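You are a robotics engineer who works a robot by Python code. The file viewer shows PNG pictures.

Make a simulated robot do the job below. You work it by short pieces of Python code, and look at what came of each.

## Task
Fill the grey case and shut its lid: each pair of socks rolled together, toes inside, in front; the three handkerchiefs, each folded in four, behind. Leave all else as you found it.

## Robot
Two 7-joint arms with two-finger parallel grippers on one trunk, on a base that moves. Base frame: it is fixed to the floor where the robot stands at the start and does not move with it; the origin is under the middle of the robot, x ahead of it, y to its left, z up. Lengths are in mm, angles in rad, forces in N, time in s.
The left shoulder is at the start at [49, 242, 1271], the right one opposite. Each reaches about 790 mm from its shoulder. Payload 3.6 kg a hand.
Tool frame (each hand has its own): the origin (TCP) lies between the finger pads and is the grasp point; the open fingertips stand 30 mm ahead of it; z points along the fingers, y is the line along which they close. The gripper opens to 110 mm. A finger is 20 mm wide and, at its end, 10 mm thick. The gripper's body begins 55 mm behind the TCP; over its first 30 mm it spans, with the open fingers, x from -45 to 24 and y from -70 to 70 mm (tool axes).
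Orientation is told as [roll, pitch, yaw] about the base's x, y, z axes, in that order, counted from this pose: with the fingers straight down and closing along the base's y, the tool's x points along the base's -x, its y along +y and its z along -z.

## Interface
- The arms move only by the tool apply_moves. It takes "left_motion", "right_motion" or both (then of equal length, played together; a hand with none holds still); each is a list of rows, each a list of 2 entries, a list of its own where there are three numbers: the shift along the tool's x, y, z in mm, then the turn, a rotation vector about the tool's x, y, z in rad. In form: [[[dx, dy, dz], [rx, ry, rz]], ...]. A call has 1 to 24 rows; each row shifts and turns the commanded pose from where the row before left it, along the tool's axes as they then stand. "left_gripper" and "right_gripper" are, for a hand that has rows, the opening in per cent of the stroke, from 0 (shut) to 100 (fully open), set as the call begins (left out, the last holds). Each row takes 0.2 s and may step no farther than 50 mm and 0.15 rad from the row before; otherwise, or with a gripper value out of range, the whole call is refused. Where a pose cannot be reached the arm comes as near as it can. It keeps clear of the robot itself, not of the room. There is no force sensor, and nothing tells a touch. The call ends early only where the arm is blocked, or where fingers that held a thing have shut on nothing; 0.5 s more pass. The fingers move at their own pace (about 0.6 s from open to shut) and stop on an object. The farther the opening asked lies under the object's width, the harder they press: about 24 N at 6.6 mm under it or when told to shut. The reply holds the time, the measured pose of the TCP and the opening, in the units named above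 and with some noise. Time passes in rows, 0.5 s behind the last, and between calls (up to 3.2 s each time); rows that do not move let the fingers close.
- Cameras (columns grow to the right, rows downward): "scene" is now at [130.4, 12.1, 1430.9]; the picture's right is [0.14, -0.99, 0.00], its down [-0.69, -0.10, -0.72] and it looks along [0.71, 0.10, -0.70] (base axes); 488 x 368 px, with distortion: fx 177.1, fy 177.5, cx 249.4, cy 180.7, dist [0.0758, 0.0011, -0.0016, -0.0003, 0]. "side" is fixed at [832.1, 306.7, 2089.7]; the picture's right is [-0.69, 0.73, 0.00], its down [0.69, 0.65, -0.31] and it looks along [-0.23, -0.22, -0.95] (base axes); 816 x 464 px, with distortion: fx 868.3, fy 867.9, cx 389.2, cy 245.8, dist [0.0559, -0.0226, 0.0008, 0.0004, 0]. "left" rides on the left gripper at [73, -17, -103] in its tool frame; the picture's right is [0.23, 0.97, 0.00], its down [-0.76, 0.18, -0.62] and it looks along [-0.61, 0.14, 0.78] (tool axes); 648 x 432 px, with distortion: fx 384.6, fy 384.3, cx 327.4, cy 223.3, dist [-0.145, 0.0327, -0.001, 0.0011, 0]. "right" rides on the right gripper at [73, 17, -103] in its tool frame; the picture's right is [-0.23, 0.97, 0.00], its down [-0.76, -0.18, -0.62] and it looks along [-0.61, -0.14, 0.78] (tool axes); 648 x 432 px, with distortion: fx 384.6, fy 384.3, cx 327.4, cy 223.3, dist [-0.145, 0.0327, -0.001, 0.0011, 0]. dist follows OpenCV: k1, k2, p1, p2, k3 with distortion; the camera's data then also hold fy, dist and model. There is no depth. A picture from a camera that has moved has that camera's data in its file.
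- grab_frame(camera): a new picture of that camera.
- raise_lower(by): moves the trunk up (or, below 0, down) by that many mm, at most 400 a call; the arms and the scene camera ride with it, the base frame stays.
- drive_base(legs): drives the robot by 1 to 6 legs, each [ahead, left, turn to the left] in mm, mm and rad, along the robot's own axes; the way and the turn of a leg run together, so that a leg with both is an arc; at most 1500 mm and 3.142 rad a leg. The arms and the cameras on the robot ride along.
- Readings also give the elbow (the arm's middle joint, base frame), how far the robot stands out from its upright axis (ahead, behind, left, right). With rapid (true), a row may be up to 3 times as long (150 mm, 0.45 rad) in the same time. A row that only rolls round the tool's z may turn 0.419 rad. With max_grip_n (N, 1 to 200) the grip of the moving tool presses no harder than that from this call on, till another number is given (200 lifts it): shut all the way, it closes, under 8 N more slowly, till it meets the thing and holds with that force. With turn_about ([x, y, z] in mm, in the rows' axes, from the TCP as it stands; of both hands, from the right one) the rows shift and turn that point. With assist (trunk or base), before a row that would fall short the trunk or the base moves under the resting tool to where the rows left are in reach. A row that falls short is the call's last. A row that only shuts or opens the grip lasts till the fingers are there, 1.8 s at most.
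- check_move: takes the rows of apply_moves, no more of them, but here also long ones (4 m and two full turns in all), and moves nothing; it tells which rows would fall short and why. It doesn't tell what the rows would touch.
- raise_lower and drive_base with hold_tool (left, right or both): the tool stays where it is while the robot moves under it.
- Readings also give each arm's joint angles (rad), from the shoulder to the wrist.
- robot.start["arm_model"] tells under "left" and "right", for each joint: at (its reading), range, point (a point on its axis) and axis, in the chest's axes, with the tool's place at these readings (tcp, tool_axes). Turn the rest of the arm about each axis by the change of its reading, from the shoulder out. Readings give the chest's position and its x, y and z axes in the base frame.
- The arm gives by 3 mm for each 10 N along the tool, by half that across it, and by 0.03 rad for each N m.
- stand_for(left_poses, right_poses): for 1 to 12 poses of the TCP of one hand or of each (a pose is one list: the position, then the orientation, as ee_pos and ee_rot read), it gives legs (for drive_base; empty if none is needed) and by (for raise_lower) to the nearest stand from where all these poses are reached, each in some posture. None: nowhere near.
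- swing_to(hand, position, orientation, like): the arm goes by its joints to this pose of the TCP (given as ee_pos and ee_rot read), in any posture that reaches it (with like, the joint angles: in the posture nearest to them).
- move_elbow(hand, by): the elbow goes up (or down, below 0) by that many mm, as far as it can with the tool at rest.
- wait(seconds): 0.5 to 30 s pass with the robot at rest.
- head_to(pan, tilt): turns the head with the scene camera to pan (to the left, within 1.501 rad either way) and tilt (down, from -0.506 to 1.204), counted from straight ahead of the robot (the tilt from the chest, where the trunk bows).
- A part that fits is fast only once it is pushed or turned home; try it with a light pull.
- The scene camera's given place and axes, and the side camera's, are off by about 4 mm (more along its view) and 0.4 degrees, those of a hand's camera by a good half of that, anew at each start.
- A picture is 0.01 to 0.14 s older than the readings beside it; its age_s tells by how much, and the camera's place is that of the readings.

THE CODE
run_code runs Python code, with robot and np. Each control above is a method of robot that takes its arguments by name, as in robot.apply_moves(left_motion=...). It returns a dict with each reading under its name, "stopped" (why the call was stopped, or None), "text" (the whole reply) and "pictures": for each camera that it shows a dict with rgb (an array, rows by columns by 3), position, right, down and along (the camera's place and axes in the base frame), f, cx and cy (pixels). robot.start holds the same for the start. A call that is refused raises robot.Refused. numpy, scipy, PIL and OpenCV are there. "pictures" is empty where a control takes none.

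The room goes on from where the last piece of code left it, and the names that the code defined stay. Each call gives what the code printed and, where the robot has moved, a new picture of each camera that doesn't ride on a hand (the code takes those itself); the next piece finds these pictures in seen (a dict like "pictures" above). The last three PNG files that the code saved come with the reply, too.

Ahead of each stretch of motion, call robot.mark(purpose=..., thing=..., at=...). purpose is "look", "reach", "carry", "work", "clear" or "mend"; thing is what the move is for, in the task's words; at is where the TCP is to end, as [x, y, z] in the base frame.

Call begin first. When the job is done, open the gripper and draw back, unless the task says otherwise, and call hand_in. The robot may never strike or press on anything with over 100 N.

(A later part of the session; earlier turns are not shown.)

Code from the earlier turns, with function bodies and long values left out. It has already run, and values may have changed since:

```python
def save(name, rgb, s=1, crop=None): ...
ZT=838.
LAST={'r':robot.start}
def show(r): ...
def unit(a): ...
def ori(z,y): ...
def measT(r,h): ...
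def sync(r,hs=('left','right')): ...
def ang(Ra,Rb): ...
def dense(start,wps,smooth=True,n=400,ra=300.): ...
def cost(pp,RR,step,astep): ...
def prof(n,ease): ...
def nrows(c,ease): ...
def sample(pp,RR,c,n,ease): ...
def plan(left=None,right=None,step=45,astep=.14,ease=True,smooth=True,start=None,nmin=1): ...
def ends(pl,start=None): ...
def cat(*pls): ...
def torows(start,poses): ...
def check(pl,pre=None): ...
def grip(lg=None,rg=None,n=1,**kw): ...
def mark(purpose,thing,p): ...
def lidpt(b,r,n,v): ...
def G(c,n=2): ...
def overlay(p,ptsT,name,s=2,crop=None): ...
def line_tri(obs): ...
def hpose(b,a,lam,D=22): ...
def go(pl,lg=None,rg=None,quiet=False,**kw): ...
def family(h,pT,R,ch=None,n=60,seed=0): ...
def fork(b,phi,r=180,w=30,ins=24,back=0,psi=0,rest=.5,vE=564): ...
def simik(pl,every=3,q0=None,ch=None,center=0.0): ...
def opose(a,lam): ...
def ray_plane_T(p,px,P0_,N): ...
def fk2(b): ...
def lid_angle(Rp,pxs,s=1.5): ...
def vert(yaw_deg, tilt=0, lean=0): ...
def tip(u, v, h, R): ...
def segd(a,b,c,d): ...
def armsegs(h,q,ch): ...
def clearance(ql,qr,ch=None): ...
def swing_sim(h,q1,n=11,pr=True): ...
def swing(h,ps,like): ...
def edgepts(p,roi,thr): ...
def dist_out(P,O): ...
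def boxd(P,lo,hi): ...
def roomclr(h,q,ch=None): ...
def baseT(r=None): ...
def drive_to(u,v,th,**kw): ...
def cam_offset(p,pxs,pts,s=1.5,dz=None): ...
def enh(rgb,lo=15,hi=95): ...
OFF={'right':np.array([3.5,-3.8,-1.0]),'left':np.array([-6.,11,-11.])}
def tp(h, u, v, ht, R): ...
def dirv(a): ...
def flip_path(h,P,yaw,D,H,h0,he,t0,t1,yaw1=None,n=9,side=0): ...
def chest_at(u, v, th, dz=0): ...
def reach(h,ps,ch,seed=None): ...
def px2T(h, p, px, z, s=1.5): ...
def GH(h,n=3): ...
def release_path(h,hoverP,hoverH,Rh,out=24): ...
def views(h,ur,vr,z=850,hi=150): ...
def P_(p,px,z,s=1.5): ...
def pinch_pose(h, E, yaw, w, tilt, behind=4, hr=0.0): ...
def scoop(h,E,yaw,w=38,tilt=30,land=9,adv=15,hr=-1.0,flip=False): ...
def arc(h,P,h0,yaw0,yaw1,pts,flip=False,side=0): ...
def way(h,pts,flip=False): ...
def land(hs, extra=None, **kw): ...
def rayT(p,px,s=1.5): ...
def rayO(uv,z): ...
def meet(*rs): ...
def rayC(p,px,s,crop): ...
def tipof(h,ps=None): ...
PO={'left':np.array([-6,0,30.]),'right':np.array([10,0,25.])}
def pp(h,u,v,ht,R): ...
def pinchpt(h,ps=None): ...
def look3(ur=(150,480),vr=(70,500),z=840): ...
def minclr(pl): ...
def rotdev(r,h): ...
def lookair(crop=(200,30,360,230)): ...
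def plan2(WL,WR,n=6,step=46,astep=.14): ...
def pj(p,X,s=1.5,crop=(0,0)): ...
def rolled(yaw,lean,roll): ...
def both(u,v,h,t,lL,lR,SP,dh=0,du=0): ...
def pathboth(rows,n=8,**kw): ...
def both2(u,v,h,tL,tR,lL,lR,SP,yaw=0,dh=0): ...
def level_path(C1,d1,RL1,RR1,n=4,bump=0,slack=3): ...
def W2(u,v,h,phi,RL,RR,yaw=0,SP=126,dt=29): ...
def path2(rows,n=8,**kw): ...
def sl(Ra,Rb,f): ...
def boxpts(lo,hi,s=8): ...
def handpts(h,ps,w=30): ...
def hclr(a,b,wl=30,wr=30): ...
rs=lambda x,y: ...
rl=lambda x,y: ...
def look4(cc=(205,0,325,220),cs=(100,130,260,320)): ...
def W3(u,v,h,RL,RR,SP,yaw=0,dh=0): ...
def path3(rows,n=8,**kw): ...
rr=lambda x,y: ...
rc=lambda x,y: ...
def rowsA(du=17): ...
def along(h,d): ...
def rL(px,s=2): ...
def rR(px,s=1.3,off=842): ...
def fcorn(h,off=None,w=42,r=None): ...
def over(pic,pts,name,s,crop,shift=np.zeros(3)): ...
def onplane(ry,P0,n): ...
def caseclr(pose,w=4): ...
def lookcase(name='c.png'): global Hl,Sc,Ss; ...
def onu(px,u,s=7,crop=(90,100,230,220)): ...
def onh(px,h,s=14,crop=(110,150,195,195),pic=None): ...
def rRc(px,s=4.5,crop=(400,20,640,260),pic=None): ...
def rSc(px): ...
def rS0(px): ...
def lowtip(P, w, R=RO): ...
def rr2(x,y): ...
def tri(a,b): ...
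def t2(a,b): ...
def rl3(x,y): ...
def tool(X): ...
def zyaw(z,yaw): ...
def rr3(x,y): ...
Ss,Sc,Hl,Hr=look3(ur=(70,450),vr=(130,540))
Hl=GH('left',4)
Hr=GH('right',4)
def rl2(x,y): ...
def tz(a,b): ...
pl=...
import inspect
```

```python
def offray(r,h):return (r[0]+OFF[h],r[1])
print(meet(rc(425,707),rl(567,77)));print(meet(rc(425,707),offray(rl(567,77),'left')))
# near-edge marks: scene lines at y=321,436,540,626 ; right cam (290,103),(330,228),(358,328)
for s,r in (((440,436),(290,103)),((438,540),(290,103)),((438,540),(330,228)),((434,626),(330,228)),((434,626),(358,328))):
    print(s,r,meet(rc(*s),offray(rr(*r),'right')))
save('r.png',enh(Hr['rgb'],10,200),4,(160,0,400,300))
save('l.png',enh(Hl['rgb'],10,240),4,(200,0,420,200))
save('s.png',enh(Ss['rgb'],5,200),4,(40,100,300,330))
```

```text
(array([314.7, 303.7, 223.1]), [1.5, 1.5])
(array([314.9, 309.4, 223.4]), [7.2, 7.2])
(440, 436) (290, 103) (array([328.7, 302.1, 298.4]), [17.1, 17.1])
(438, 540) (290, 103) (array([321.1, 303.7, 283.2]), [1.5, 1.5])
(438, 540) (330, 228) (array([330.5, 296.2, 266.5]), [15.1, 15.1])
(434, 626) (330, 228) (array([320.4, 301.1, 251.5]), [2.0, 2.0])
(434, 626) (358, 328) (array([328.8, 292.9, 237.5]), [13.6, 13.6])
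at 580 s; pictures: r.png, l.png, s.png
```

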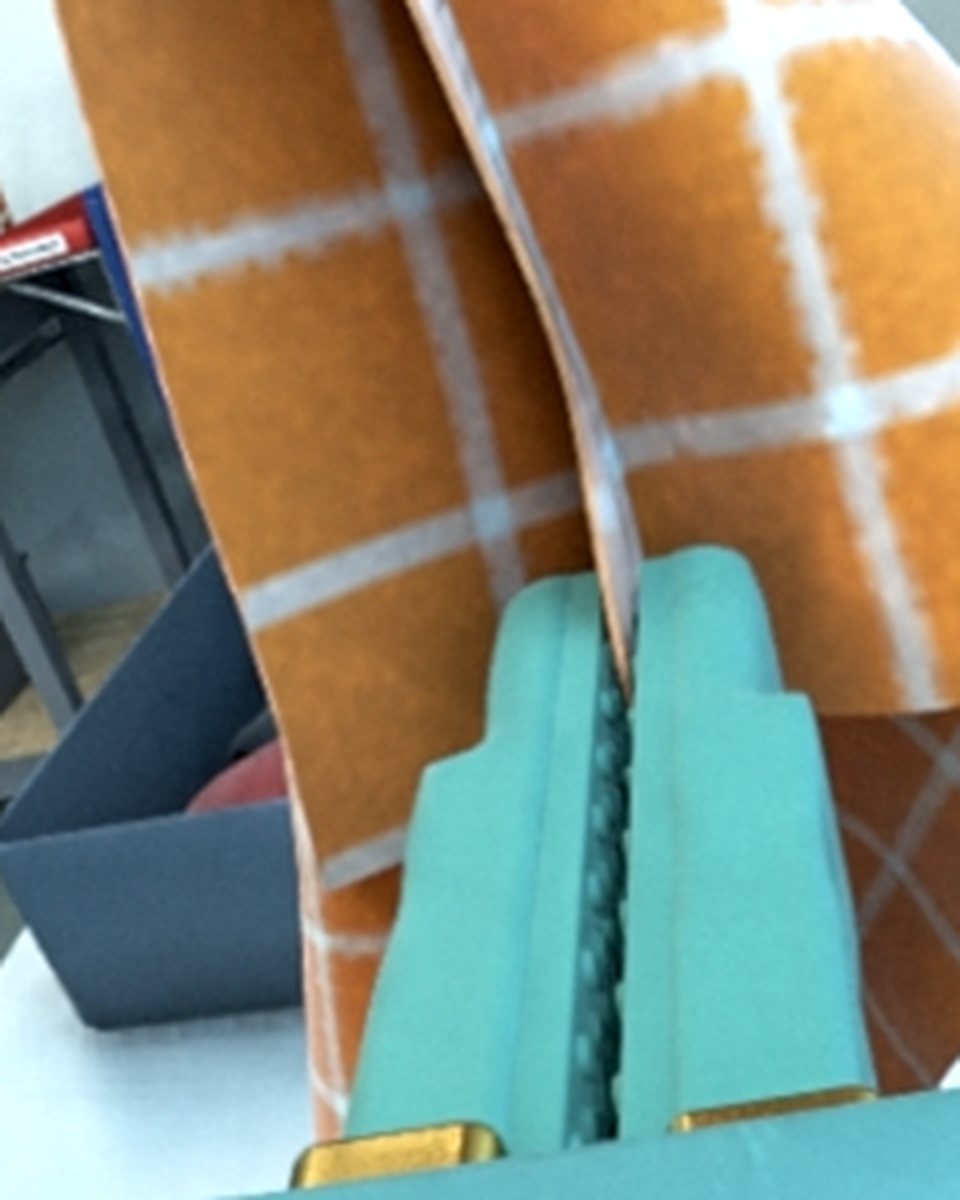

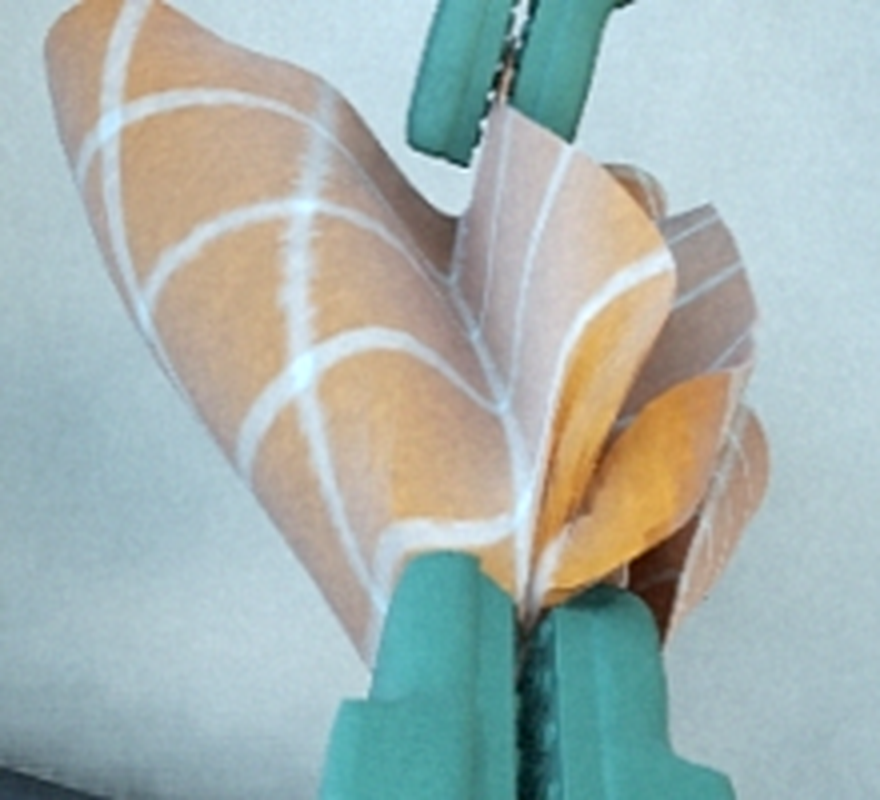

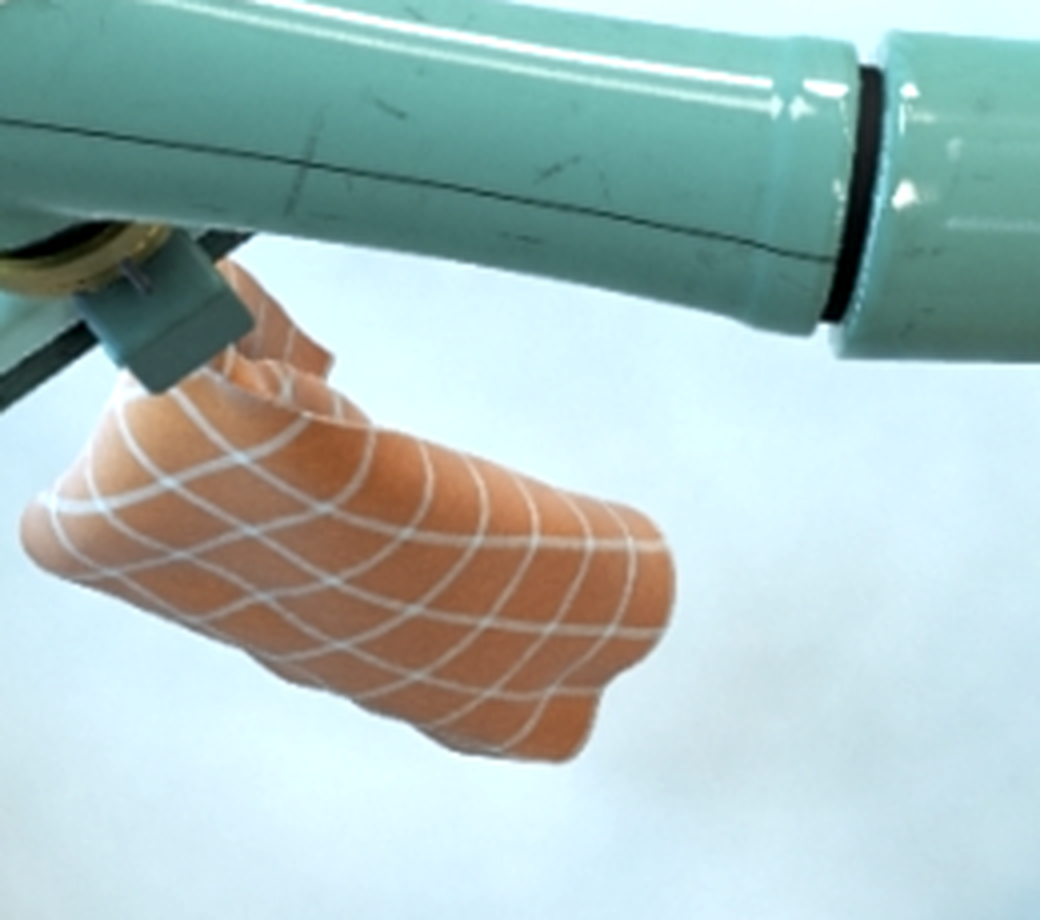

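```python
mark('reach','orange handkerchief corners',[345,290,ZT+238])
pl=plan(right=[tp('right',355,288,234,vert(0,0,92))],nmin=2)
t=check(pl)
if 'every row' in t:
    go(pl,rg=22,quiet=True)
    pl=plan(left=[tp('left',335,345,350,vert(202,-2,8))],right=[tp('right',345,283,238,vert(-6,0,92))])
    t=check(pl)
    if 'every row' in t: go(pl,rg=68)
look4((205,20,340,200))
```

```text
check: every row is in reach
  dev right [-1.7 -1.7  1.1] 0.009
check: every row is in reach
t=582.8 stopped=None
l: T[ 333.1  336.5 1228.5] z[ 0.08 -0.12 -0.99] y[-0.93 -0.37 -0.03] open 2.0 q[ 2.5  -0.01 -1.99  0.7  -1.51  2.15 -1.23] elb[  95.3  515.3 1312. ]
r: T[ 336.6  256.  1077.2] z[0.1  0.99 0.04] y[ 0.99 -0.1  -0.01] open 67.9 q[ 1.72  0.7  -1.62  1.52 -0.07  0.8  -1.97] elb[  95.3 -117.  1098. ]
  dev right [-1.7 -0.9  1.2] 0.009
at 584 s; pictures: scene, side, r.png, c.png, l.png
```

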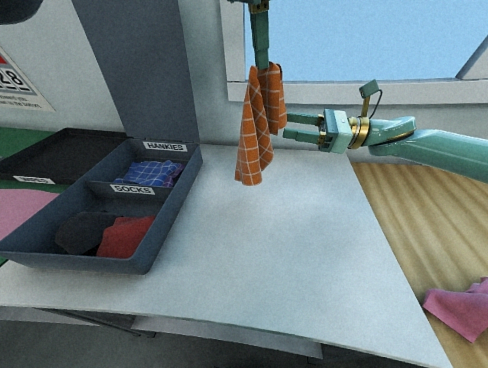

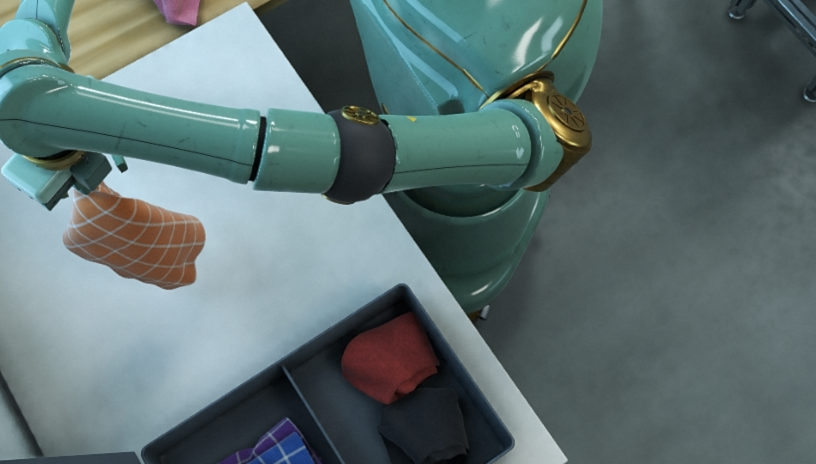

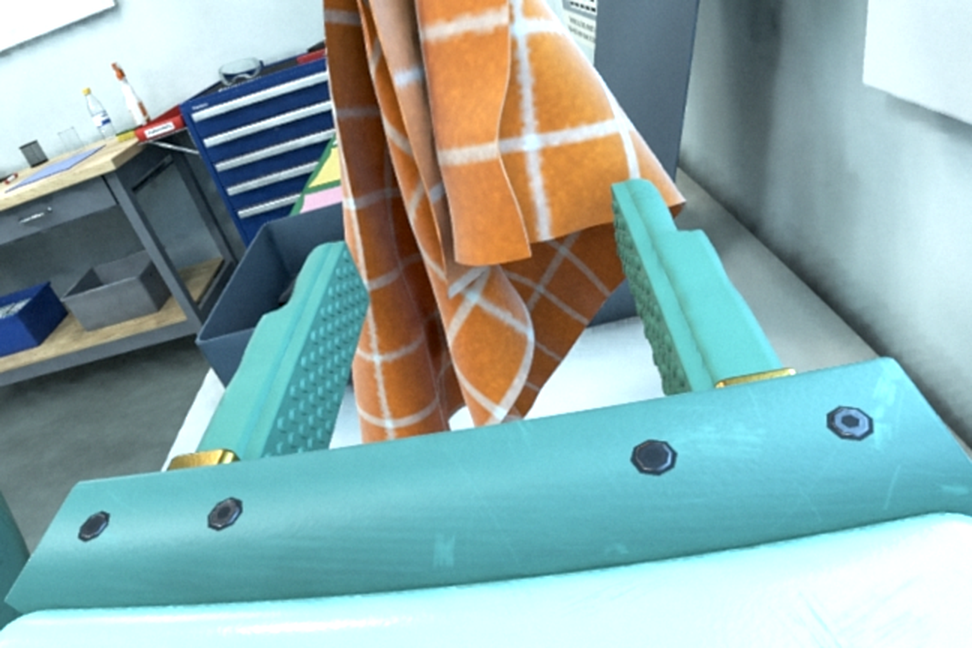

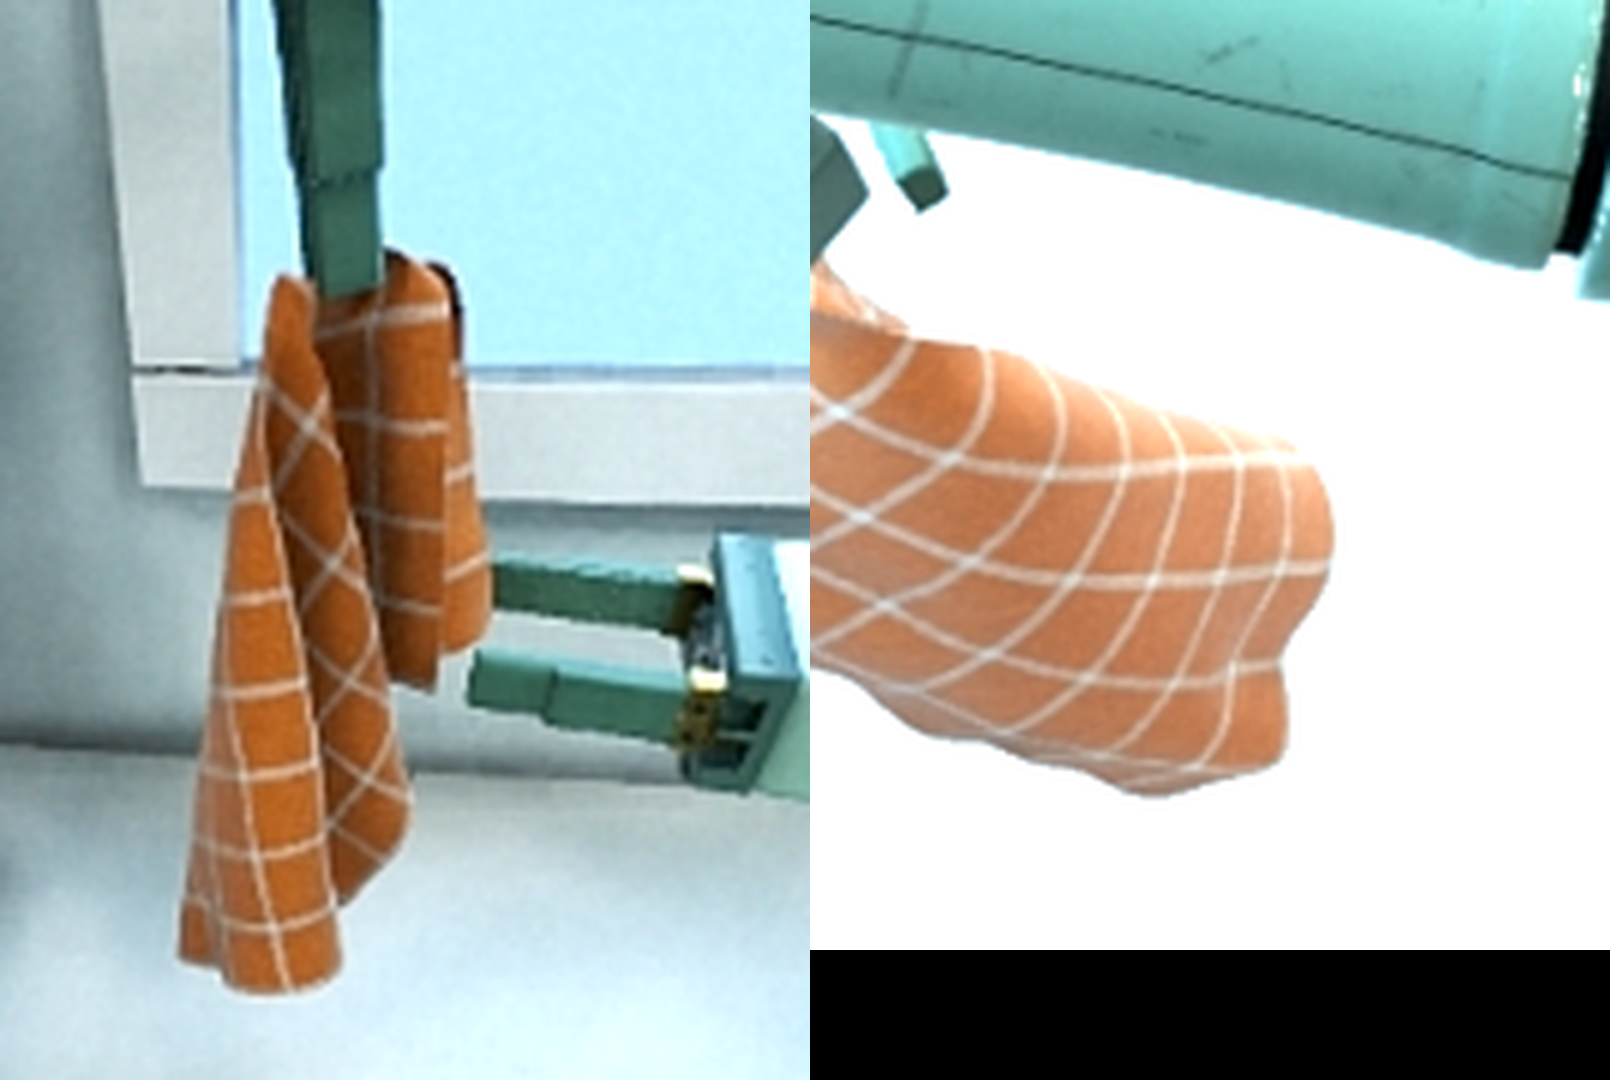

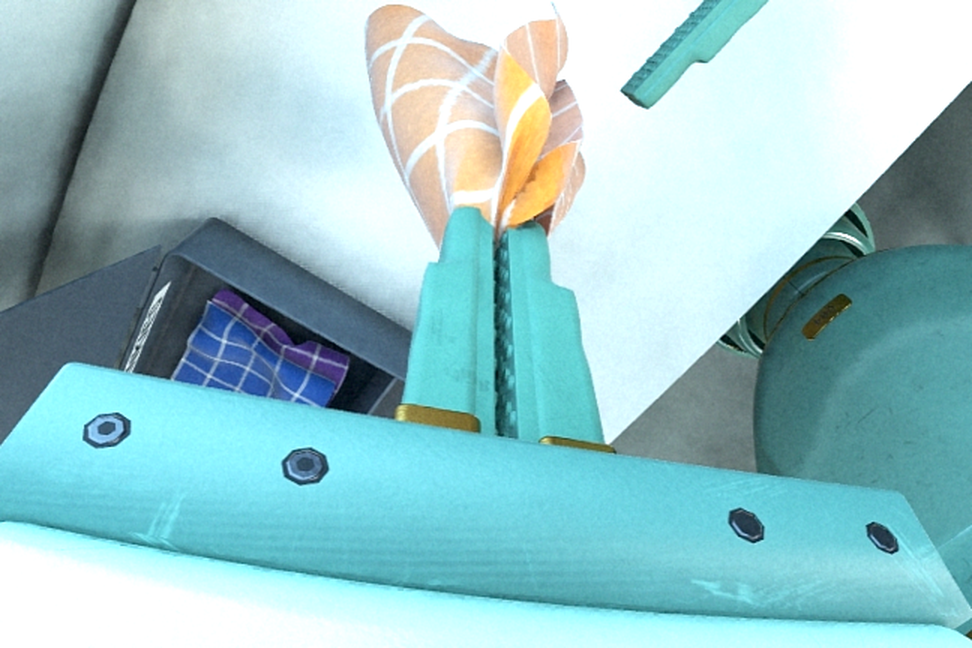

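```python
Hr=GH('right',3)
save('r.png',enh(Hr['rgb'],10,200),4,(200,0,470,300))
for i in range(3):Hl=GH('left',1)
Hl=GH('left',3)
save('l.png',enh(Hl['rgb'],10,255),5,(230,0,450,170))
Sc=G('scene',6)
save('s.png',enh(Sc['rgb'],10,200),10,(230,50,330,170))
```

```text
at 584 s; pictures: r.png, l.png, s.png
```

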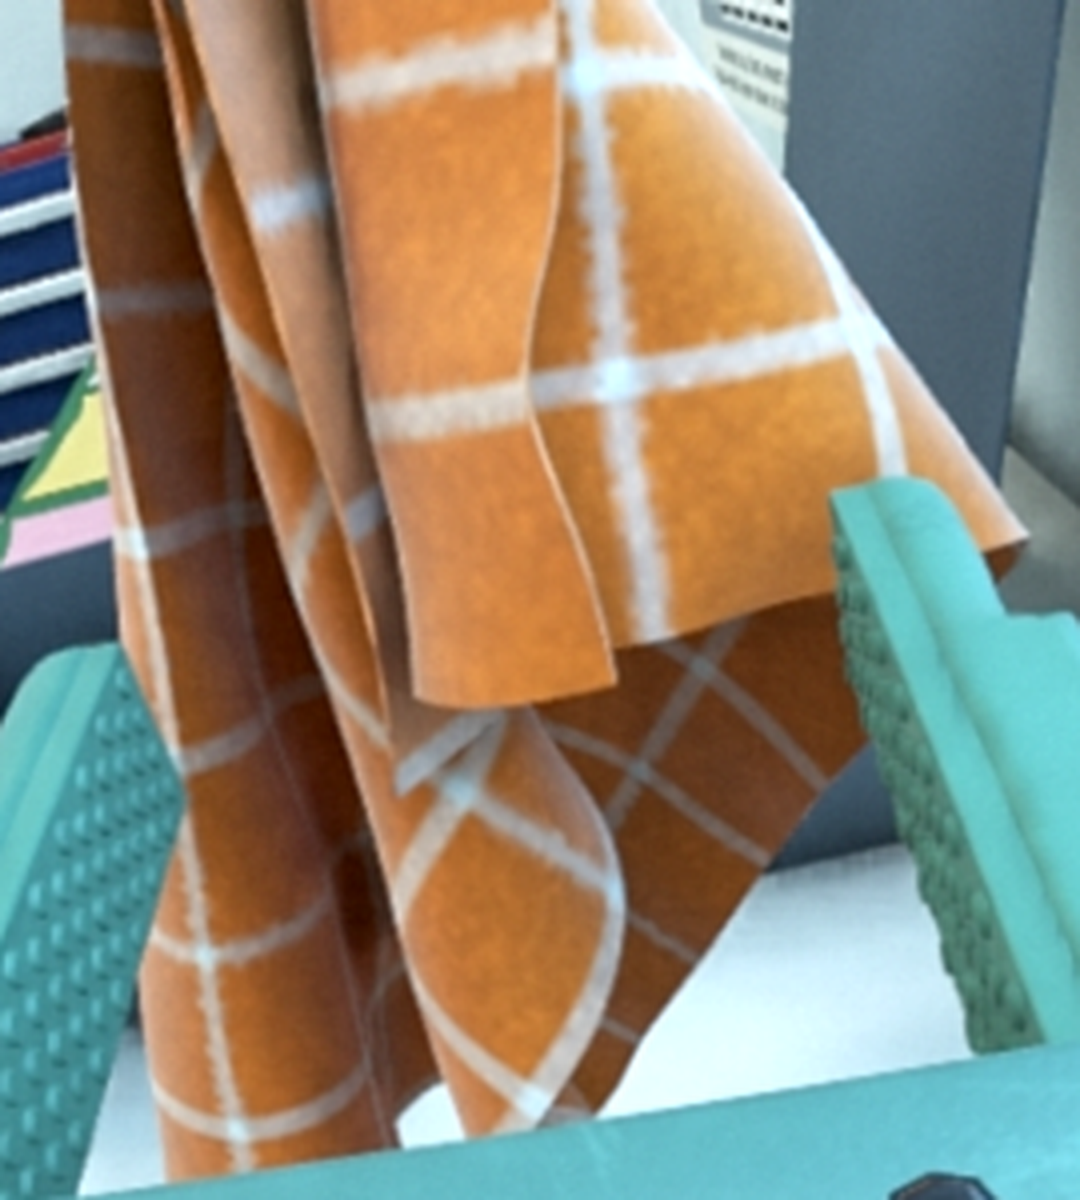

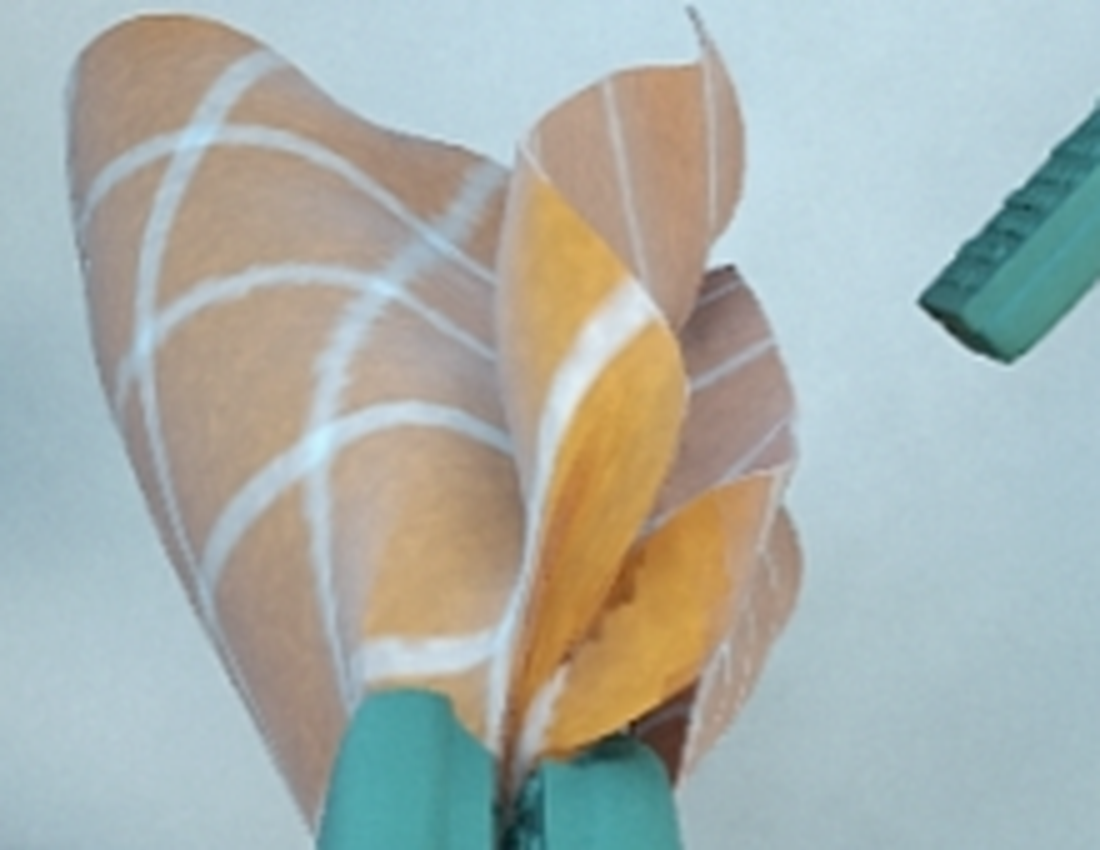

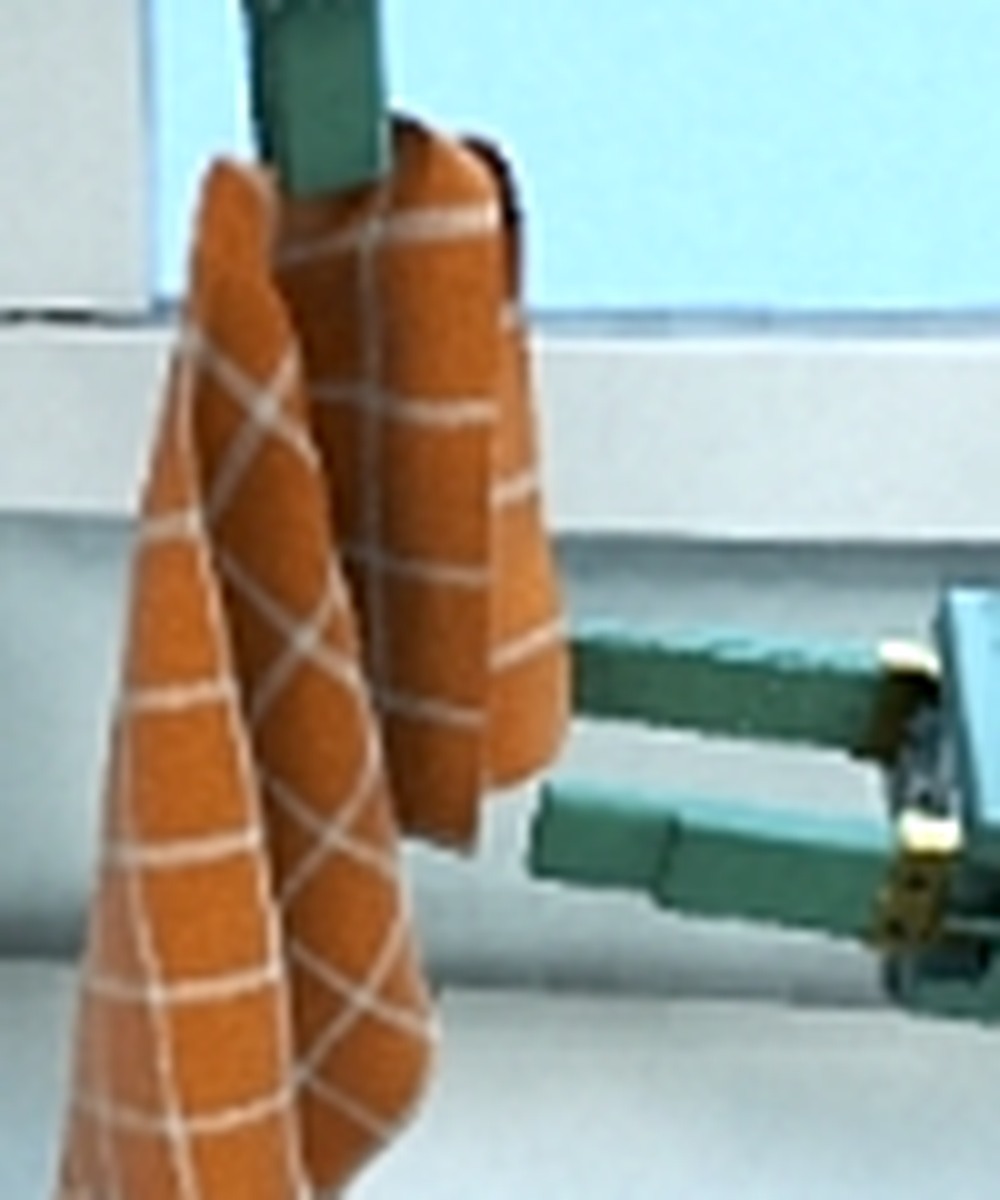

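```python
R_=lambda x,y:offray(rayC(Hr,(x,y),4,(200,0,470,300)),'right')
L_=lambda x,y:rayC(Hl,(x,y),5,(230,0,450,170))
C_=lambda x,y:rayC(Sc,(x,y),10,(230,50,330,170))
print('N',meet(C_(472,852),R_(395,795)),meet(C_(472,852),L_(735,265)),meet(L_(735,265),R_(395,795)))
print('Nline',meet(C_(483,718),R_(350,525)),meet(C_(490,578),R_(255,220)))
print('F',meet(R_(615,680),L_(690,5)))
print('Fline',meet(R_(528,400),C_(565,628)),meet(R_(528,400),L_(703,65)))
print('Fline2',meet(R_(555,40),C_(540,480)),meet(R_(555,40),L_(605,80)))
print('bend',meet(R_(415,695),L_(738,220)),meet(R_(415,695),C_(490,790)))
print('far valley',meet(R_(650,640),L_(490,170)))
print(tipof('right') if True else '')
for x,y in((920,300),(1005,360)):
    o,d=L_(x,y);s=(ZT+248-o[2])/d[2];print((o+s*d).round())
for x,y in((735,265),(690,5),(703,65),(745,150),(738,220),(712,250),(490,170),(340,110),(170,15)):
    o,d=L_(x,y);s=(ZT+226-o[2])/d[2];print((x,y),(o+s*d).round())
```

```text
N (array([329.6, 297.7, 218.6]), [2.6, 2.6]) (array([325.3, 300.4, 223.7]), [1.2, 1.2]) (array([325.8, 301.8, 213.7]), [1.9, 1.9])
Nline (array([333.5, 299.3, 250.8]), [2.0, 2.0]) (array([332.9, 301.9, 282.7]), [1.5, 1.5])
F (array([352.8, 280.1, 233.2]), [2.9, 2.9])
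Fline (array([354.2, 282.4, 263.7]), [1.3, 1.3]) (array([350.3, 286.3, 261.6]), [3.5, 3.5])
Fline2 (array([364.2, 292.3, 292.1]), [1.0, 1.0]) (array([360. , 294.1, 291.2]), [4.0, 4.0])
bend (array([331.7, 297. , 228.6]), [2.4, 2.4]) (array([335.5, 295.1, 231.8]), [2.5, 2.5])
far valley (array([360.3, 310.2, 221.1]), [1.9, 1.9])
[345. 283. 238.]
[ 308.  291. 1086.]
[ 295.  291. 1086.]
(735, 265) [ 326.  302. 1064.]
(690, 5) [ 349.  280. 1064.]
(703, 65) [ 344.  285. 1064.]
(745, 150) [ 333.  290. 1064.]
(738, 220) [ 329.  297. 1064.]
(712, 250) [ 329.  302. 1064.]
(490, 170) [ 358.  310. 1064.]
(340, 110) [ 378.  315. 1064.]
(170, 15) [ 402.  317. 1064.]
at 584 s; pictures: none, as the robot has not moved
```

```python
mark('work','orange handkerchief corners',[320,292,ZT+236])
pl=plan(right=[tp('right',342,291,237,vert(-6,0,92)),tp('right',319,293,236,vert(-6,0,92))],step=12)
t=check(pl)
if 'every row' in t: go(pl,rg=42)
def look5(cr=(200,0,470,300),cl=(230,0,450,170),cc=(230,50,330,170)):
    for i in range(4):GH('right',1);GH('left',1)
    Hr=GH('right',2);Hl=GH('left',2);Sc=G('scene',5)
    save('r.png',enh(Hr['rgb'],10,200),4,cr);save('l.png',enh(Hl['rgb'],10,255),5,cl);save('s.png',enh(Sc['rgb'],10,200),10,cc)
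    globals().update(Hr=Hr,Hl=Hl,Sc=Sc,R_=lambda x,y:offray(rayC(Hr,(x,y),4,cr),'right'),L_=lambda x,y:rayC(Hl,(x,y),5,cl),C_=lambda x,y:rayC(Sc,(x,y),10,cc))
look5()
```

```text
check: every row is in reach
t=585.6 stopped=None
l: T[ 333.6  335.9 1228. ] z[ 0.08 -0.12 -0.99] y[-0.93 -0.37 -0.03] open 2.0 q[ 2.49 -0.02 -1.99  0.69 -1.51  2.15 -1.24] elb[  96.5  514.4 1310.9]
r: T[ 310.8  265.1 1075. ] z[0.1  0.99 0.04] y[ 0.99 -0.1  -0.01] open 41.9 q[ 1.69  0.74 -1.6   1.65 -0.05  0.69 -1.96] elb[  86.5 -127.4 1094. ]
  dev right [-1.6 -1.8  1. ] 0.011
at 586 s; pictures: scene, side, r.png, l.png, s.png
```

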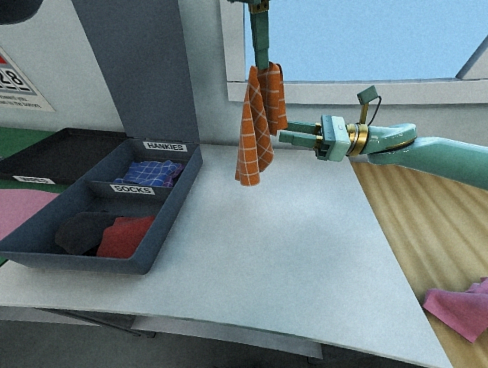

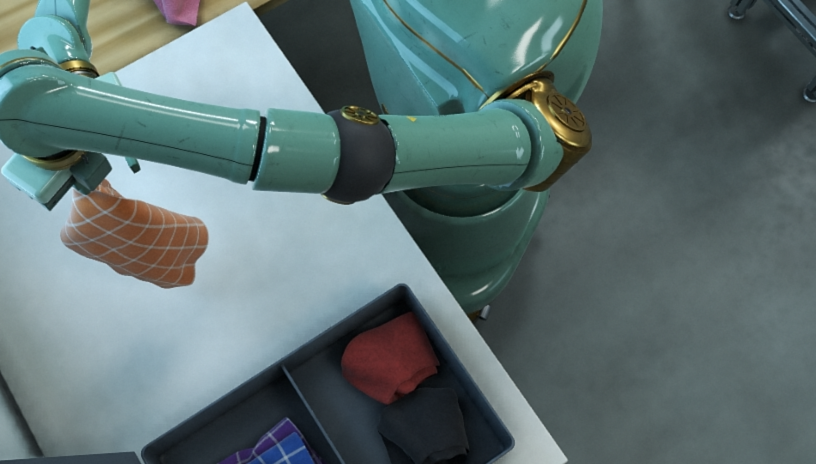

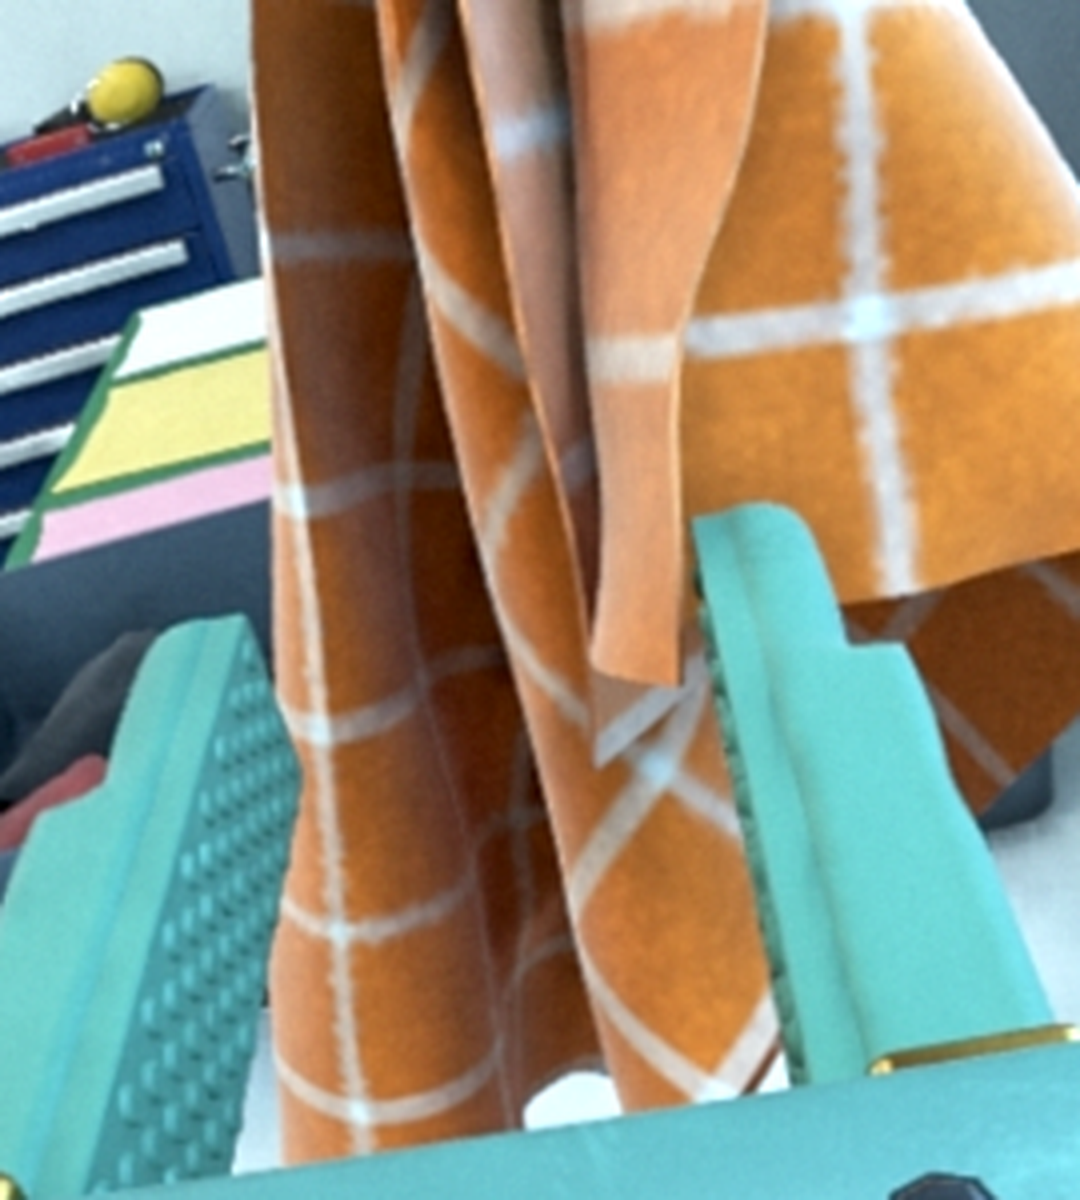

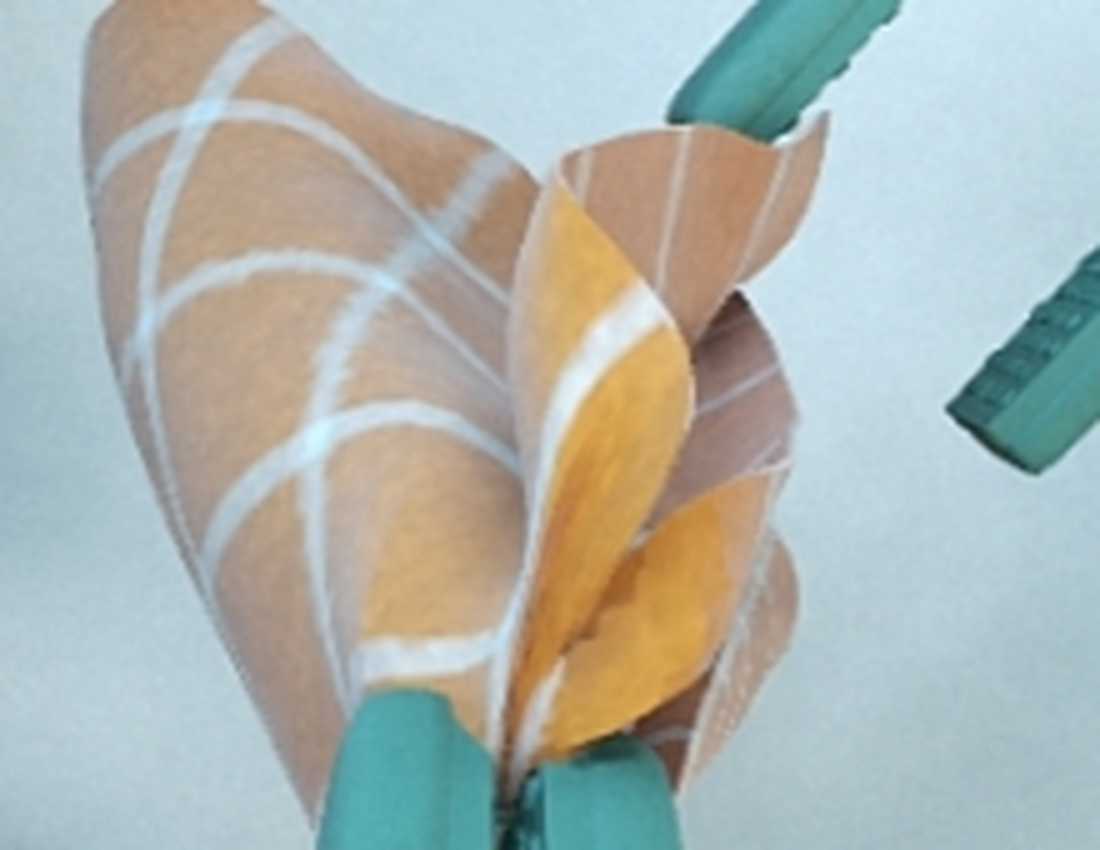

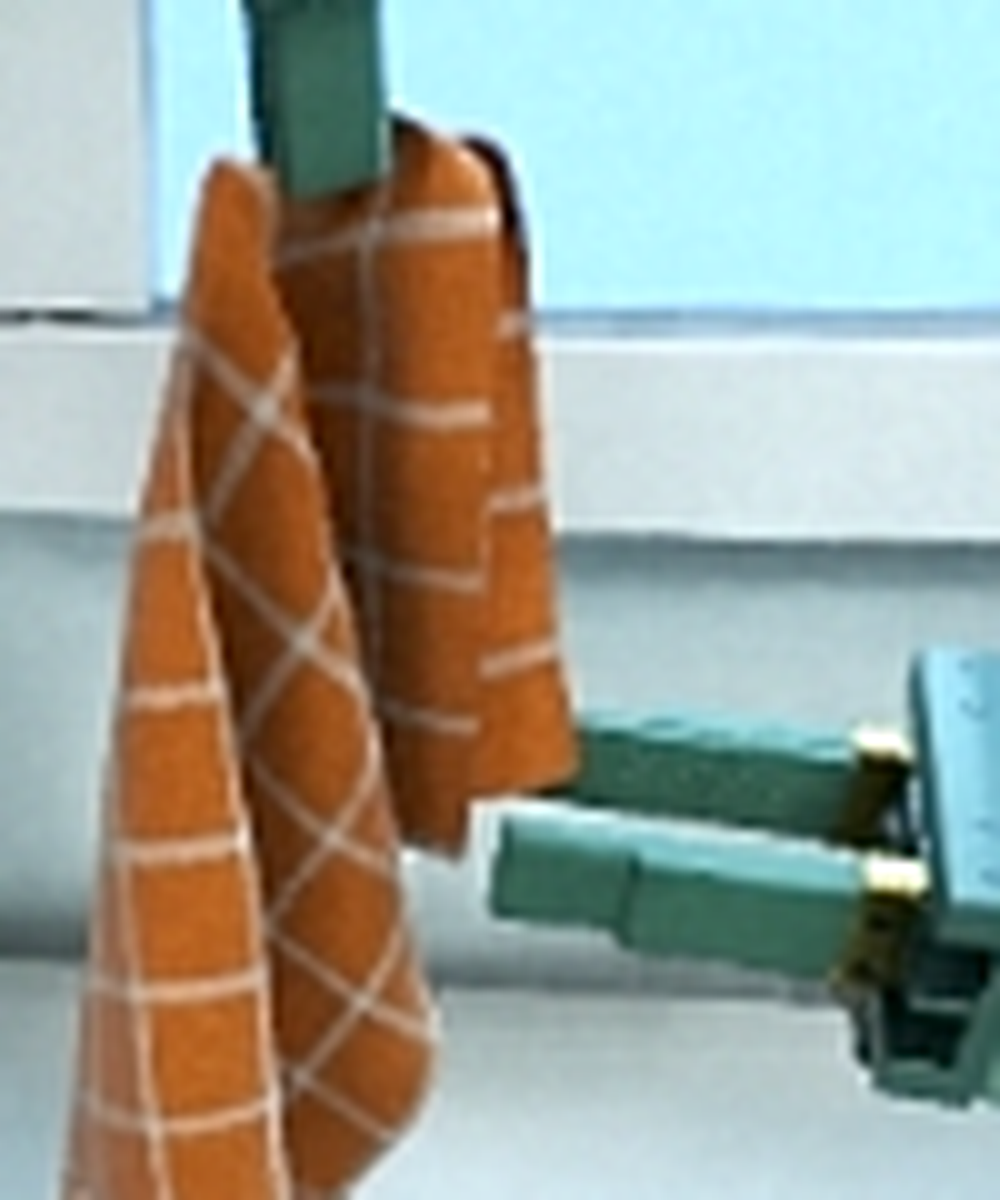

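```python
mark('reach','orange handkerchief corners',[320,325,ZT+236])
pl=plan(right=[tp('right',315,300,236,vert(-6,0,92)),tp('right',320,325,236,vert(-6,0,92))],step=12)
t=check(pl)
if 'every row' in t: go(pl,rg=38)
look5()
```

```text
check: every row is in reach
t=586.8 stopped=None
l: T[ 333.5  336.1 1228. ] z[ 0.08 -0.12 -0.99] y[-0.93 -0.37 -0.03] open 2.0 q[ 2.49 -0.02 -1.99  0.69 -1.51  2.15 -1.24] elb[  96.5  514.4 1310.9]
r: T[ 311.7  298.  1075.2] z[0.1  0.99 0.04] y[ 0.99 -0.1   0.  ] open 37.9 q[ 1.68  0.67 -1.58  1.63 -0.04  0.62 -1.94] elb[ 101.1 -107.3 1089.1]
  dev right [-1.7 -1.   1.2] 0.01
at 587 s; pictures: scene, side, r.png, l.png, s.png
```

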